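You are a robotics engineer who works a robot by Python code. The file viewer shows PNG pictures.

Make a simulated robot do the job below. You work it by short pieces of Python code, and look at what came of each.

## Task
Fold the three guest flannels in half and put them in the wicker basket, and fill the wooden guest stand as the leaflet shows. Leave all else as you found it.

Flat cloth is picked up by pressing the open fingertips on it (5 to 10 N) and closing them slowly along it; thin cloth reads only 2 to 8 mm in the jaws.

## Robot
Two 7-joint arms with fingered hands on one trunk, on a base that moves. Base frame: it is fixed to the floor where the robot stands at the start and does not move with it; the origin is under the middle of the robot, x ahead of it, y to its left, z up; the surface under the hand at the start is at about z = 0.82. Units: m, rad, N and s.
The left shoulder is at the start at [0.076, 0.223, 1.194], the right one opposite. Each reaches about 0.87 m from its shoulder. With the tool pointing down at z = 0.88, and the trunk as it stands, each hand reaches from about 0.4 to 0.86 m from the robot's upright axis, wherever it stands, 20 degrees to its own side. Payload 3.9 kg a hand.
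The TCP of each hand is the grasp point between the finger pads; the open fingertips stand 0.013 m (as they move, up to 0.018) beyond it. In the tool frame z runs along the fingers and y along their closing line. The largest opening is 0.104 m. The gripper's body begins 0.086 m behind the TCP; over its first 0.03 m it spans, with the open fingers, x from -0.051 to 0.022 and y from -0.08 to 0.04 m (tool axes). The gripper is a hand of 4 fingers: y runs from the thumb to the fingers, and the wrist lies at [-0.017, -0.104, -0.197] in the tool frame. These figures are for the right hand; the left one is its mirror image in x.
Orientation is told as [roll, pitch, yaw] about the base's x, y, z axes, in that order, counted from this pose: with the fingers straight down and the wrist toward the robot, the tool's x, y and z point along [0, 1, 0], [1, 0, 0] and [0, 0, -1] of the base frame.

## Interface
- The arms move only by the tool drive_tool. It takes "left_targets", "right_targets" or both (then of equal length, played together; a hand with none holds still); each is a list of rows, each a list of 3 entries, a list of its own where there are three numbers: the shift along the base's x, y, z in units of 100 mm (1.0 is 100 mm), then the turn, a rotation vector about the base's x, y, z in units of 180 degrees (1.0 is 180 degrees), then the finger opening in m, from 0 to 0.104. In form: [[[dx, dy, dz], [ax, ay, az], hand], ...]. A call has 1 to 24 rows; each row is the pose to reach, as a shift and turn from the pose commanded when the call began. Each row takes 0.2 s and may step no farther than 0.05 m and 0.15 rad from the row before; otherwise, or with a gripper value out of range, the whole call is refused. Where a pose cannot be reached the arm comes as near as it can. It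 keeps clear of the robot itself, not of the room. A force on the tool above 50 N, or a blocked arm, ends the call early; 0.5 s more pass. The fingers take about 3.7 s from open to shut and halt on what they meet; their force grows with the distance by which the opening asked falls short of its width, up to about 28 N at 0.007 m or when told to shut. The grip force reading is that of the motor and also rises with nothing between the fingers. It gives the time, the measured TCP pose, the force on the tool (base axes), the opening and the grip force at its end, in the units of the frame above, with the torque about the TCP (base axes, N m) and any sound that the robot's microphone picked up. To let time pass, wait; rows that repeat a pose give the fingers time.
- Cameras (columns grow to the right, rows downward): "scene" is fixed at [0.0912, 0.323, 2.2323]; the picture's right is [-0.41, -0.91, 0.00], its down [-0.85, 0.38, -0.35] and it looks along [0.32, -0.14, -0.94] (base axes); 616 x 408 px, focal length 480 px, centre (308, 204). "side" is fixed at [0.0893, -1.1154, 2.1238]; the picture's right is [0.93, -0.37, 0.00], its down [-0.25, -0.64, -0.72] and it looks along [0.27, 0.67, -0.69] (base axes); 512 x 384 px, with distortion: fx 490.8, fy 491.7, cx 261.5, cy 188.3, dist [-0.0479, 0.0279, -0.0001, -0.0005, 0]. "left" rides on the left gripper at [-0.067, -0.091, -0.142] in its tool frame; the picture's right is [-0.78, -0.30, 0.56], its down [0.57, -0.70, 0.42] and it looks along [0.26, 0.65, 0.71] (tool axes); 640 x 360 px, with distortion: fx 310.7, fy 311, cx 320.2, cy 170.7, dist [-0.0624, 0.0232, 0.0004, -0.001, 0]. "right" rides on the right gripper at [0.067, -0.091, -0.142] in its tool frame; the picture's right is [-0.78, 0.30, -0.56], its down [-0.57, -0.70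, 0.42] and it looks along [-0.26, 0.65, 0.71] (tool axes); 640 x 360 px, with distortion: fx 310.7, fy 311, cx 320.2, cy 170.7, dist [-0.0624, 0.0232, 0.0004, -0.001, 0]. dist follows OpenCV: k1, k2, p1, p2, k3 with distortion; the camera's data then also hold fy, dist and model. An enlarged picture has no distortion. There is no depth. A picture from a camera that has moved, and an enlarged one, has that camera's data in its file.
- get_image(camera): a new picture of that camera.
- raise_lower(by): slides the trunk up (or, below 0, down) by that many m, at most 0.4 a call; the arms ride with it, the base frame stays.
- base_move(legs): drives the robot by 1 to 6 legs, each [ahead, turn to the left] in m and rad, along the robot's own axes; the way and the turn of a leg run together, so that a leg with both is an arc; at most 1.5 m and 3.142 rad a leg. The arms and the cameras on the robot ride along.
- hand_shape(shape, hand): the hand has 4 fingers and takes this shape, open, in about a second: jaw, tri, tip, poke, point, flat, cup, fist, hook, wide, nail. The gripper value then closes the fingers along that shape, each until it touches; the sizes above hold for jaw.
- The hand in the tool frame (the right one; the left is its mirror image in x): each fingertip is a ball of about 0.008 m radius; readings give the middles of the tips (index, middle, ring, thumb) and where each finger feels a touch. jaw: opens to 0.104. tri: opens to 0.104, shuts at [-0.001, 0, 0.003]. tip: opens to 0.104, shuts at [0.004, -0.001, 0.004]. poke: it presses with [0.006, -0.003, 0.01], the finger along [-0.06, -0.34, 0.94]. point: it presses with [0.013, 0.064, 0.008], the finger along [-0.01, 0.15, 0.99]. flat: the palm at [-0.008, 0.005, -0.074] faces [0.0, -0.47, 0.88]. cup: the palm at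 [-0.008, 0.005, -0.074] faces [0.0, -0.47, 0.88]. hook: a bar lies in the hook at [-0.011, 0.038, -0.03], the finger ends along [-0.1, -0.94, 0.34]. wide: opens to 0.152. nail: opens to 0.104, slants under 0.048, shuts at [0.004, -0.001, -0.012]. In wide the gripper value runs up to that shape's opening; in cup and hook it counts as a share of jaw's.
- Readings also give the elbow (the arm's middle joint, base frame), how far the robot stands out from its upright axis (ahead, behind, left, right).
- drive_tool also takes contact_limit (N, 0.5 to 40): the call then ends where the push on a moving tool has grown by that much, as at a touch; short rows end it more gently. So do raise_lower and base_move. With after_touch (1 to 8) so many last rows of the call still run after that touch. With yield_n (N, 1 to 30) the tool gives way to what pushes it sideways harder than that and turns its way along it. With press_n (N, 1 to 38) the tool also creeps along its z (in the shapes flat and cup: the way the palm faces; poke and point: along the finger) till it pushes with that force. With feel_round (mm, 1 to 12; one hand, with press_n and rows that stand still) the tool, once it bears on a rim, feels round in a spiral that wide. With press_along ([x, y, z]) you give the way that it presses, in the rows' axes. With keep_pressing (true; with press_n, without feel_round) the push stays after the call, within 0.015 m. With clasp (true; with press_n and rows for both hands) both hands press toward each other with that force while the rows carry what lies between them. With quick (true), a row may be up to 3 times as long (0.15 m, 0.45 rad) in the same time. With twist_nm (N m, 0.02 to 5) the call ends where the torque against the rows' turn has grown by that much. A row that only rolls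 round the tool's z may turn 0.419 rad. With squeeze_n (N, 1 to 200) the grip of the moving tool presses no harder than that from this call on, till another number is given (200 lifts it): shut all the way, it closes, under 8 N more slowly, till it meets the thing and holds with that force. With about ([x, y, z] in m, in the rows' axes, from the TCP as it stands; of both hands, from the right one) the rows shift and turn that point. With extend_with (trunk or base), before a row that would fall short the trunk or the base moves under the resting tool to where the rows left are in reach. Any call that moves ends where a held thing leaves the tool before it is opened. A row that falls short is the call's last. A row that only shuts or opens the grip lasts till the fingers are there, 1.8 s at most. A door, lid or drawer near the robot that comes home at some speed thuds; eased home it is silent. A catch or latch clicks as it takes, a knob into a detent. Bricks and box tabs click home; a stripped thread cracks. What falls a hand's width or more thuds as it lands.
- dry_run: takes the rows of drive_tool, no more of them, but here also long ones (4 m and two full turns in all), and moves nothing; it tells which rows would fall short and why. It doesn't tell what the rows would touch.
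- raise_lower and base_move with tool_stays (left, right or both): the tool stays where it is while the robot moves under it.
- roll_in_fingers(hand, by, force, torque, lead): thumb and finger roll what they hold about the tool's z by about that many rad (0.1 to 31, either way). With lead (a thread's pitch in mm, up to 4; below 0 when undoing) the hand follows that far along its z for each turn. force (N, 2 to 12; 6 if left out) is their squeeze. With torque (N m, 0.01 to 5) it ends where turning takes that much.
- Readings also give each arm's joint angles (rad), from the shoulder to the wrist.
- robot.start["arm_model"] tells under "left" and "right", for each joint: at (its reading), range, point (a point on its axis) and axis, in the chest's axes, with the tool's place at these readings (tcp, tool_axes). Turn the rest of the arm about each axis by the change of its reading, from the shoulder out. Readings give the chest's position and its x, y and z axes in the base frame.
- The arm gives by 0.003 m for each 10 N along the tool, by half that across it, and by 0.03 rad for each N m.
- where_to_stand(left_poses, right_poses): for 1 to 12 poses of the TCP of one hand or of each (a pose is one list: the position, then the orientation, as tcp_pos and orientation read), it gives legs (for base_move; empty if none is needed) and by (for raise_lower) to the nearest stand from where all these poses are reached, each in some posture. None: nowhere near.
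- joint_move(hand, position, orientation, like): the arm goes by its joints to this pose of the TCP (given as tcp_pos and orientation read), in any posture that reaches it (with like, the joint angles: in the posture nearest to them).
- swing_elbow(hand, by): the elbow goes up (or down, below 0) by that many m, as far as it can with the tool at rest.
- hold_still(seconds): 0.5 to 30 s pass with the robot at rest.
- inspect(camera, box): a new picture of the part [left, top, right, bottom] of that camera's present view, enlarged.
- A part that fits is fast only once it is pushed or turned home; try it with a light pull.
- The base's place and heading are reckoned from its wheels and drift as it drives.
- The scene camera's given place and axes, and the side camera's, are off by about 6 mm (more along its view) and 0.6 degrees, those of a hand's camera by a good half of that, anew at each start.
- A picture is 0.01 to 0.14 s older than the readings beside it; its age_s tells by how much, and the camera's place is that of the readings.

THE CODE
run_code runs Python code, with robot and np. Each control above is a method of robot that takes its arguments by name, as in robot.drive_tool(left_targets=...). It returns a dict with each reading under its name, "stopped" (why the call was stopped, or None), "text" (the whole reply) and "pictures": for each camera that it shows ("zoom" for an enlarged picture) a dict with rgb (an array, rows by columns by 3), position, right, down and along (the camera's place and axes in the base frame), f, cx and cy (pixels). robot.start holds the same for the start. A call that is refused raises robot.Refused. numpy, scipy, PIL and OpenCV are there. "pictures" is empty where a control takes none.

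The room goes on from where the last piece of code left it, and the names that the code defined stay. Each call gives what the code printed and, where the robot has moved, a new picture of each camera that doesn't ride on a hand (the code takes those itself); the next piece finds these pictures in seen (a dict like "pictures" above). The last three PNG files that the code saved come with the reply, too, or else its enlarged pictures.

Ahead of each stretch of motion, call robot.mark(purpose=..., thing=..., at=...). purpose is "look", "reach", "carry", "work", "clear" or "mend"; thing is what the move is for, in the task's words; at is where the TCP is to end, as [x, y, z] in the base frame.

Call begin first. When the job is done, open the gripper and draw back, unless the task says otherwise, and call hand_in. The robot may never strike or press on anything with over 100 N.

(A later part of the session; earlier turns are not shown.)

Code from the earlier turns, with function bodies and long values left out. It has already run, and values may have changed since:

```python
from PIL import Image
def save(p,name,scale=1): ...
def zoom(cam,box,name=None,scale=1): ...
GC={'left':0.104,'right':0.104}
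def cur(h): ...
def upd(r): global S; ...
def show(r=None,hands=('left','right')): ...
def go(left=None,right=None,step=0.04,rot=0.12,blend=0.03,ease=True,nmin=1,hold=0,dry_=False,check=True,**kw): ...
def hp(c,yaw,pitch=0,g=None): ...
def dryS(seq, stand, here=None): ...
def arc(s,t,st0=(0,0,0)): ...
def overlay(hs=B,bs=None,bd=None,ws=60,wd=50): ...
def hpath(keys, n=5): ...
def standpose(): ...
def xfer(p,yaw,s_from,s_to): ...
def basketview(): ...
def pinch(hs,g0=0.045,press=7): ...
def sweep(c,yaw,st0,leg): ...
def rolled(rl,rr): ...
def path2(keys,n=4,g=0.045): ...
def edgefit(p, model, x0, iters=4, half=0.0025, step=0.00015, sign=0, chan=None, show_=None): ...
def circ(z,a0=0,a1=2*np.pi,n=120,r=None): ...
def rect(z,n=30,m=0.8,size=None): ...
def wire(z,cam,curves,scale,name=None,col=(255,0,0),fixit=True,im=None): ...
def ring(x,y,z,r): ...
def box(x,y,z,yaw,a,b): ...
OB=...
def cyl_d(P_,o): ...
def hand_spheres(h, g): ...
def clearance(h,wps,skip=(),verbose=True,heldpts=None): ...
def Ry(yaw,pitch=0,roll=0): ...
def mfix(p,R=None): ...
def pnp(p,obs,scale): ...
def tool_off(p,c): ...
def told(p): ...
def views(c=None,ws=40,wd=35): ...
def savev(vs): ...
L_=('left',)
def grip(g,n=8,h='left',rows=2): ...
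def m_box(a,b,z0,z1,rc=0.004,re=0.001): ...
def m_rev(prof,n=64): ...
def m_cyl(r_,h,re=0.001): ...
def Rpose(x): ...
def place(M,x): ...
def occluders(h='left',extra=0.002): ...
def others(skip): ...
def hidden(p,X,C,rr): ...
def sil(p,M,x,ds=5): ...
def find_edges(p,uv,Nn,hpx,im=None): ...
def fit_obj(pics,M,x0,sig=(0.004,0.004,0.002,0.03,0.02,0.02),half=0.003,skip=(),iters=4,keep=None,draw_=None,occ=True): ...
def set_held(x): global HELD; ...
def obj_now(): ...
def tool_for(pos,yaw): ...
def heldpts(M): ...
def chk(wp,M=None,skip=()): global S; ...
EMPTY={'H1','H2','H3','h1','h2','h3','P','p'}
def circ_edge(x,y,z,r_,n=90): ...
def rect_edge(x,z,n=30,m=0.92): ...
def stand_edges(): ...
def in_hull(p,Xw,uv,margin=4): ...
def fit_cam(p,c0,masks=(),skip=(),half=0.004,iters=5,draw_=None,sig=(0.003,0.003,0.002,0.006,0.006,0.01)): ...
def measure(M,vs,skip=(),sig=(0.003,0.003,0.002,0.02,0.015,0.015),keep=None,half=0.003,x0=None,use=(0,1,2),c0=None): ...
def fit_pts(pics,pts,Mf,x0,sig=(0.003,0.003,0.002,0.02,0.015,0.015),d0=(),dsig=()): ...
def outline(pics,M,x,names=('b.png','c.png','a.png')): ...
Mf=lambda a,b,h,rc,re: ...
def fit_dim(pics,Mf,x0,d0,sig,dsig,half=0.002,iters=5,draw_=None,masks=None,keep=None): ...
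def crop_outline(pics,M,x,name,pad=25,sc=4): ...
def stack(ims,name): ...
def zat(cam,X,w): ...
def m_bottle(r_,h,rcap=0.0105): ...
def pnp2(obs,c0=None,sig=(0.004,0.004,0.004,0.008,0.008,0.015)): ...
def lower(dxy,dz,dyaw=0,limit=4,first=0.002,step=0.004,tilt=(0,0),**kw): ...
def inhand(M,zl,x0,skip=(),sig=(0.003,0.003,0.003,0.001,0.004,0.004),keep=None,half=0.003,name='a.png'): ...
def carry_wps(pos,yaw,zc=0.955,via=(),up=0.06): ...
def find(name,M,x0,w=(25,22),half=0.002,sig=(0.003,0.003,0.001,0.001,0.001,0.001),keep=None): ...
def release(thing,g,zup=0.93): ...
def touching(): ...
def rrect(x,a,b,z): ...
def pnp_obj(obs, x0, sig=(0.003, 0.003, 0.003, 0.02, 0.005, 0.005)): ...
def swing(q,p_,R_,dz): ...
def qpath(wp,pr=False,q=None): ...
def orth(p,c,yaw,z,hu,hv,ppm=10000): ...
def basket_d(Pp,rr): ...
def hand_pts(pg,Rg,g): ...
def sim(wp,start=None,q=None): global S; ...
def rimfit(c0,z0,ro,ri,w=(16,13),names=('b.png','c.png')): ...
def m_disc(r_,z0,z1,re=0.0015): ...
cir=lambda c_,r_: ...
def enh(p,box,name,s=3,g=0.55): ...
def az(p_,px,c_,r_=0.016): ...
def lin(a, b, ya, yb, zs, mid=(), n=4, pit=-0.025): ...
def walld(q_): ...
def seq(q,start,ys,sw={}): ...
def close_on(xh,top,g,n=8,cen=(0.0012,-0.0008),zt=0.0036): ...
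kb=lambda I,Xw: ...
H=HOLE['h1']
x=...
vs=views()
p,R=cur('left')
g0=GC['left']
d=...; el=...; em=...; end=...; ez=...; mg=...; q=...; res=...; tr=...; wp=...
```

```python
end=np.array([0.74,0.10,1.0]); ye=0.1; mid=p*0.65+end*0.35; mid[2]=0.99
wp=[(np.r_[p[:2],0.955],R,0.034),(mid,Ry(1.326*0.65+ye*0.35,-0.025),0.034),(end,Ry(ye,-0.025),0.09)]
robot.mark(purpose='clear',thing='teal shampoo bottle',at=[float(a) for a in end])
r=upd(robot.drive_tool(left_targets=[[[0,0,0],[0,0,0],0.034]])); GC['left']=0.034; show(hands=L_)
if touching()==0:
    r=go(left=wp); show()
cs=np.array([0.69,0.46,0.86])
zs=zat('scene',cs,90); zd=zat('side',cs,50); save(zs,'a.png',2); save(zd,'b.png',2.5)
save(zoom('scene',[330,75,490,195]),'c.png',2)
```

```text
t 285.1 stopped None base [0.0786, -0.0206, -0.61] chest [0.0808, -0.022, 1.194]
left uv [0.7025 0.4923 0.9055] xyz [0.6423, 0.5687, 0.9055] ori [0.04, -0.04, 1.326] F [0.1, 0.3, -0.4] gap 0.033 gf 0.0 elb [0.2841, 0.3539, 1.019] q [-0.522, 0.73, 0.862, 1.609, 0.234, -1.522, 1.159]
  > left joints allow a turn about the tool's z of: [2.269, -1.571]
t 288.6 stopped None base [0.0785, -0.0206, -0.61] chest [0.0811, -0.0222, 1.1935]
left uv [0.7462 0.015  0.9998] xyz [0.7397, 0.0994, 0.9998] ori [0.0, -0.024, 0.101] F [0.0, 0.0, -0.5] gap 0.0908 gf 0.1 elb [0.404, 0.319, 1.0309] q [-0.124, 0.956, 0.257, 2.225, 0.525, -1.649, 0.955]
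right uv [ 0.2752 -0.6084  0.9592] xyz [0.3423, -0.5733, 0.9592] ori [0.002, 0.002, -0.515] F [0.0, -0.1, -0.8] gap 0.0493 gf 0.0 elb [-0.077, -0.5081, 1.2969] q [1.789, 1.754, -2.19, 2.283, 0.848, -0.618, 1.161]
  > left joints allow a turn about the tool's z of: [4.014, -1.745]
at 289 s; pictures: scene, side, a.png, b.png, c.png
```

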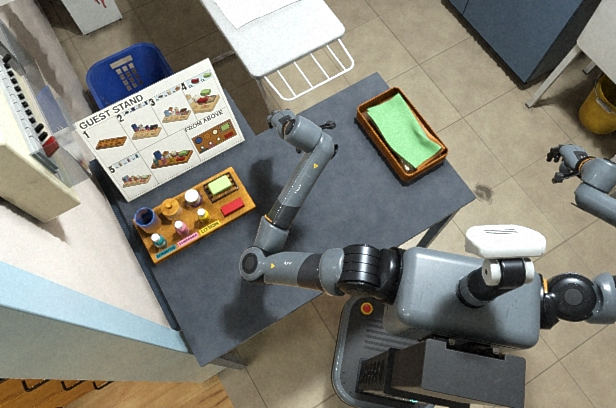

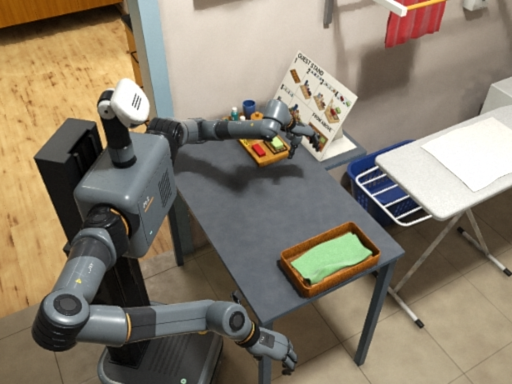

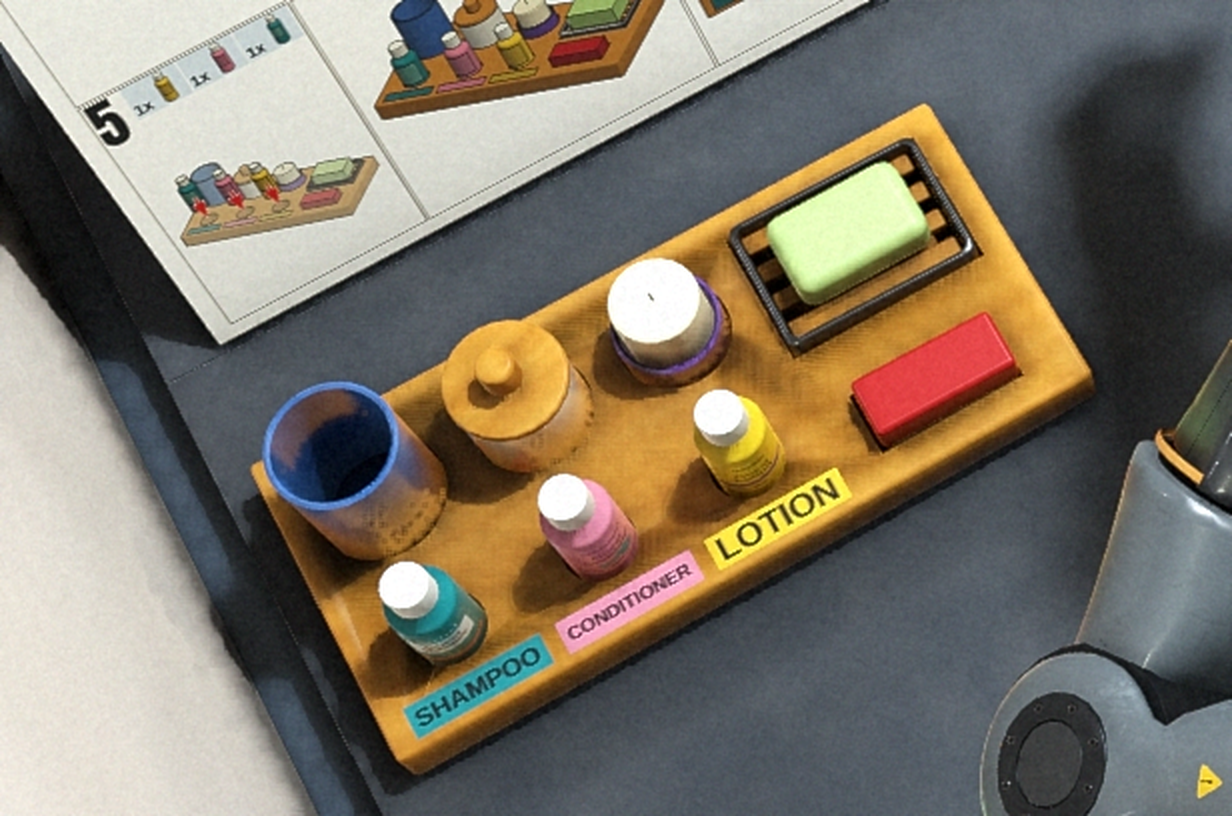

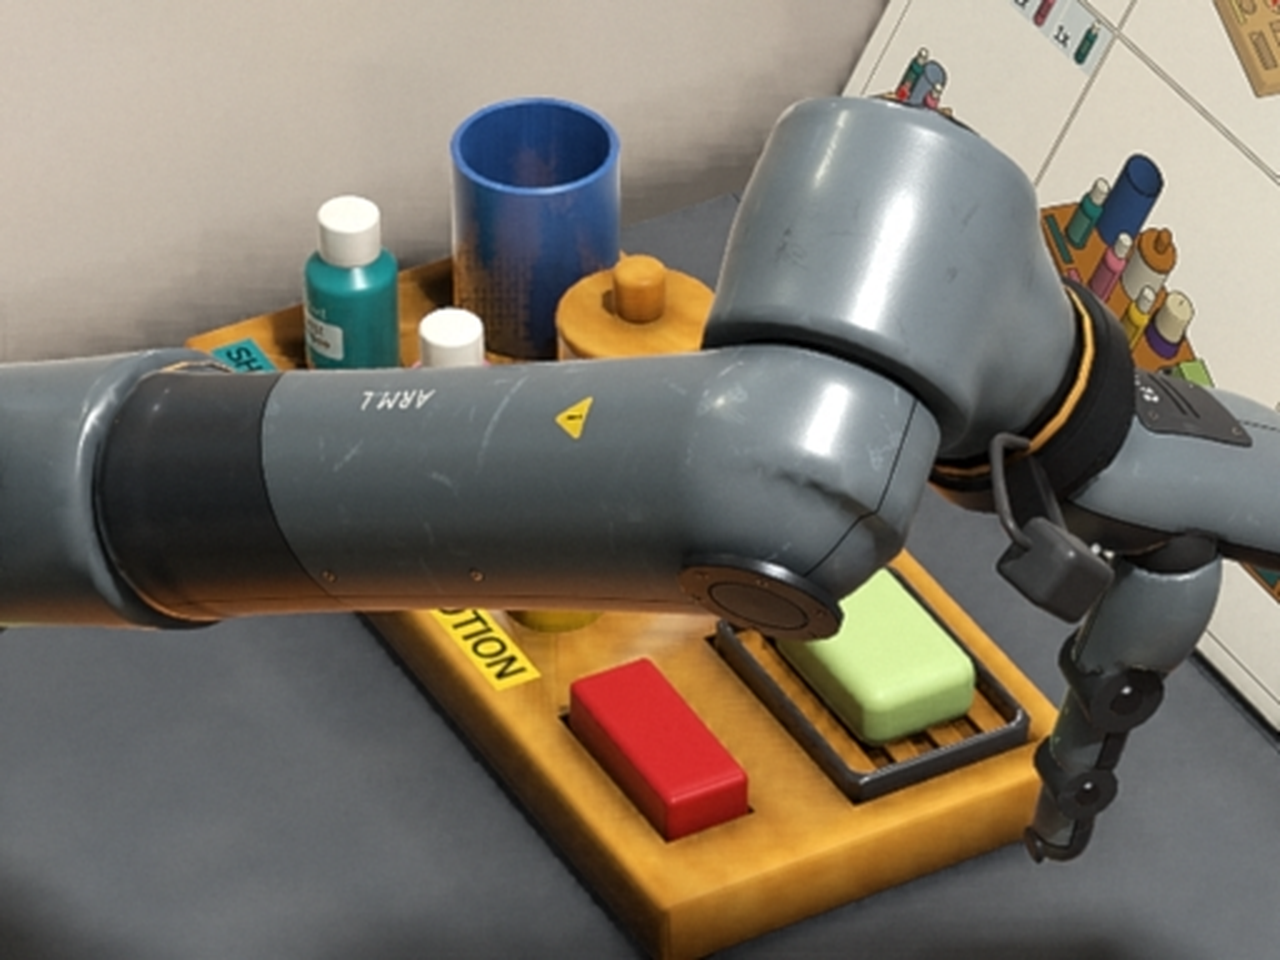

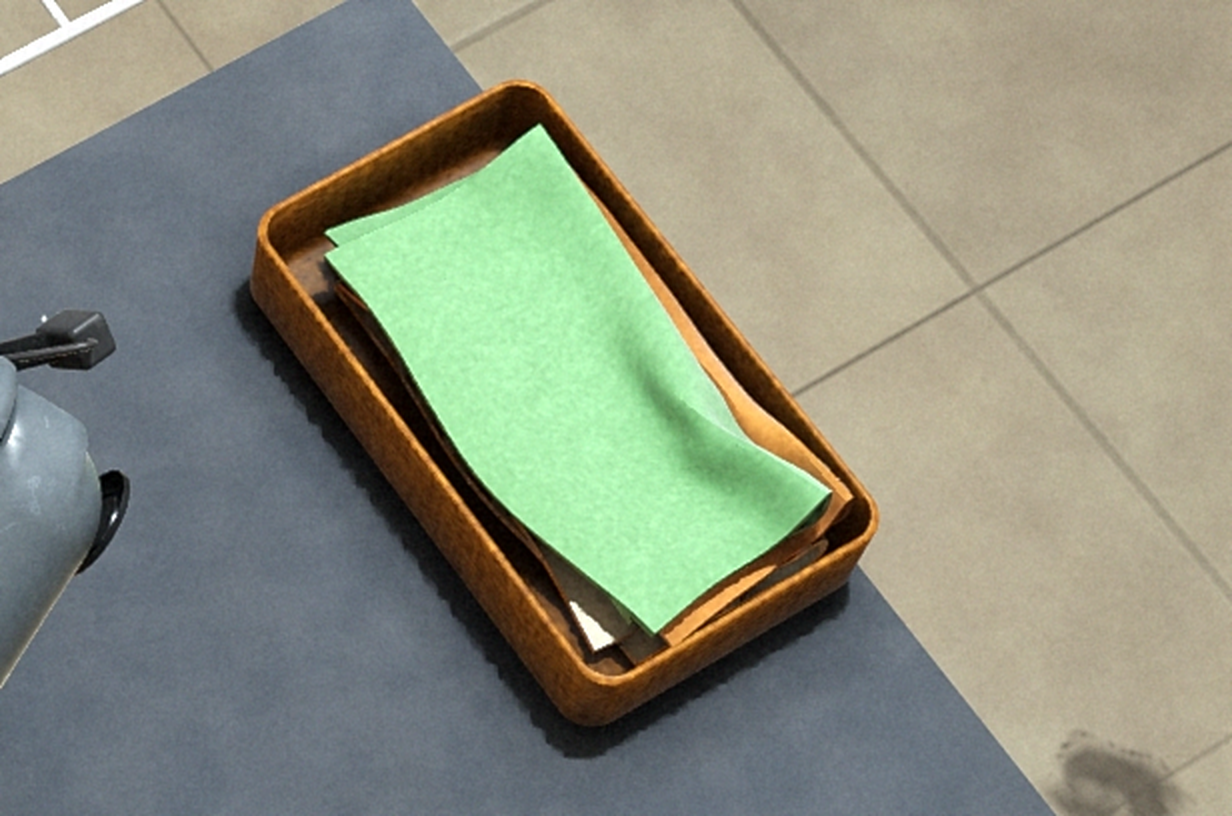

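```python
s0=robot.start['pictures']; 
n1=robot.get_image(camera='scene')['pictures']['scene']; n2=robot.get_image(camera='side')['pictures']['side']
Image.fromarray(np.hstack([s0['scene']['rgb'],n1['rgb']]).astype(np.uint8)).resize((1848,612),Image.LANCZOS).save('a.png')
Image.fromarray(np.hstack([s0['side']['rgb'],n2['rgb']]).astype(np.uint8)).resize((1792,672),Image.LANCZOS).save('b.png')
save(zoom('side',[270,212,390,302]),'c.png',2.5)
```

```text
at 289 s; pictures: a.png, b.png, c.png
```

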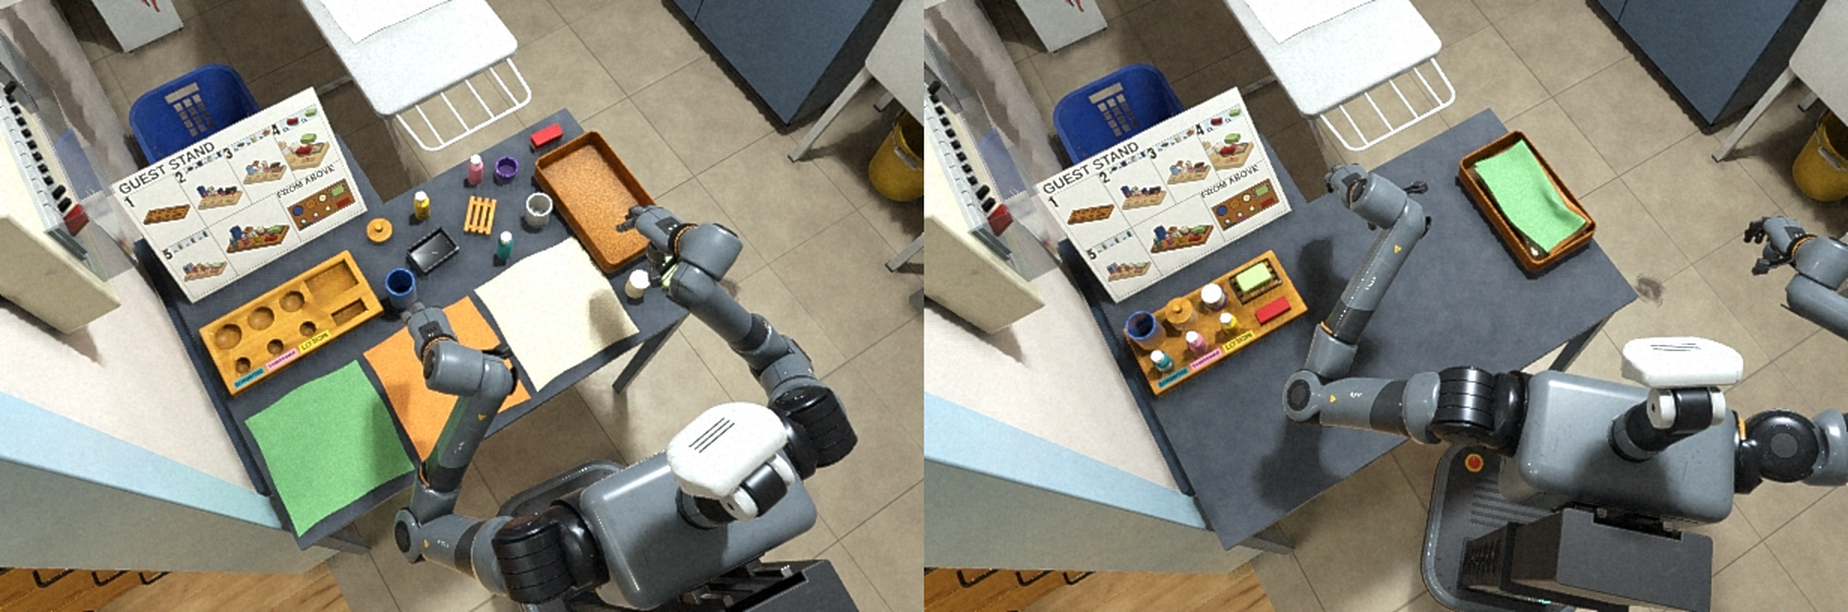

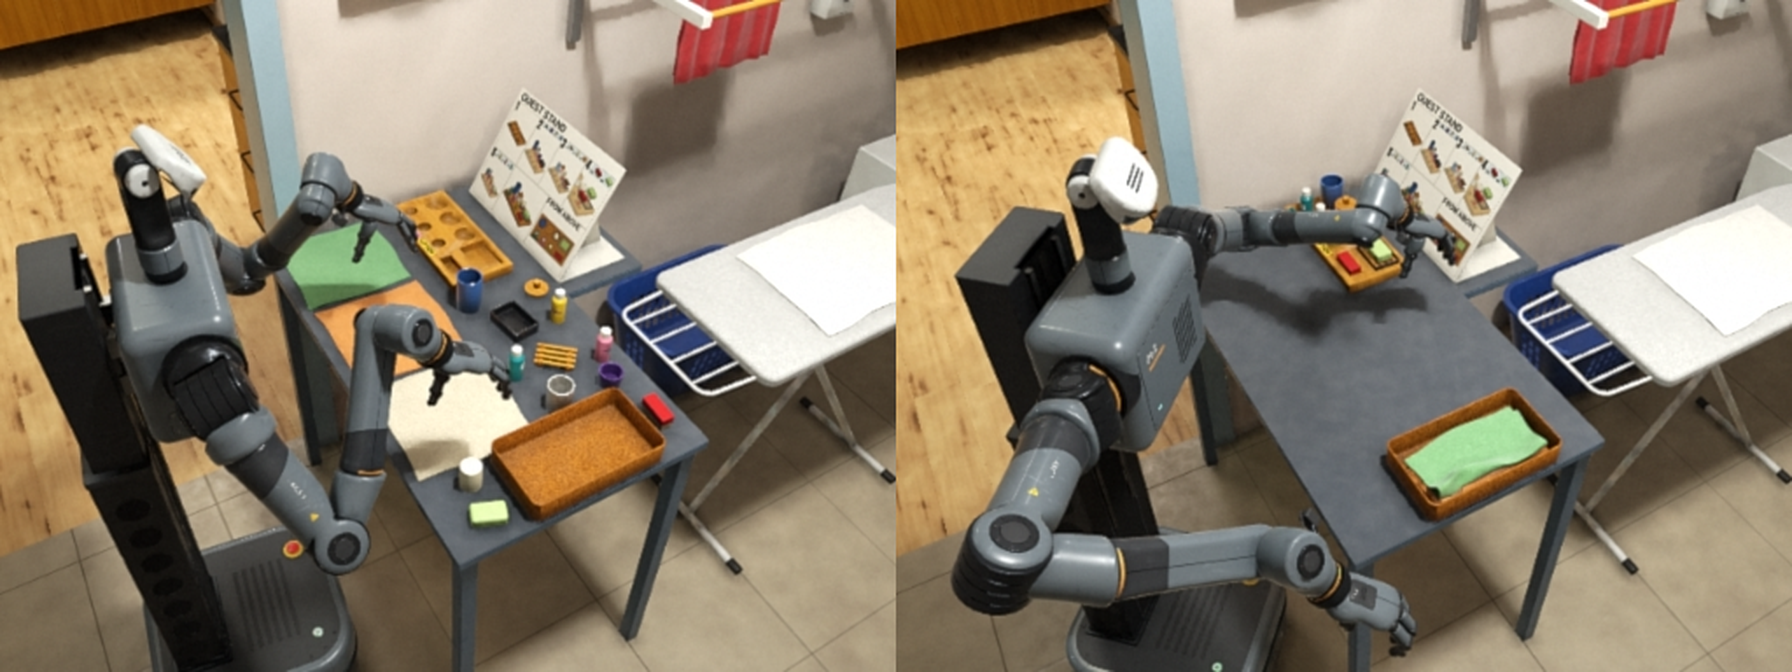

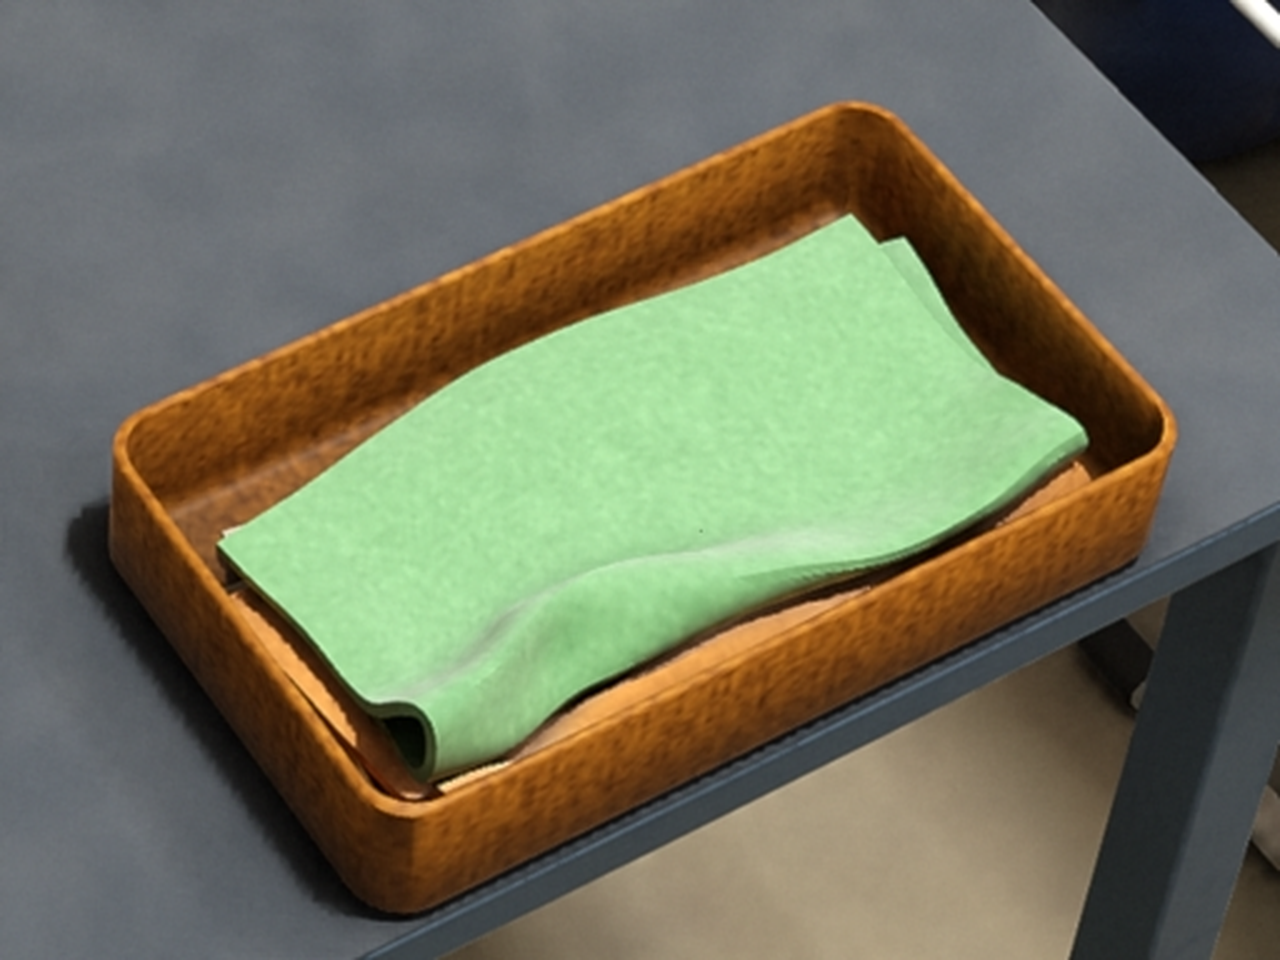

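Request:
hand_in()

```text
Handed in.
```

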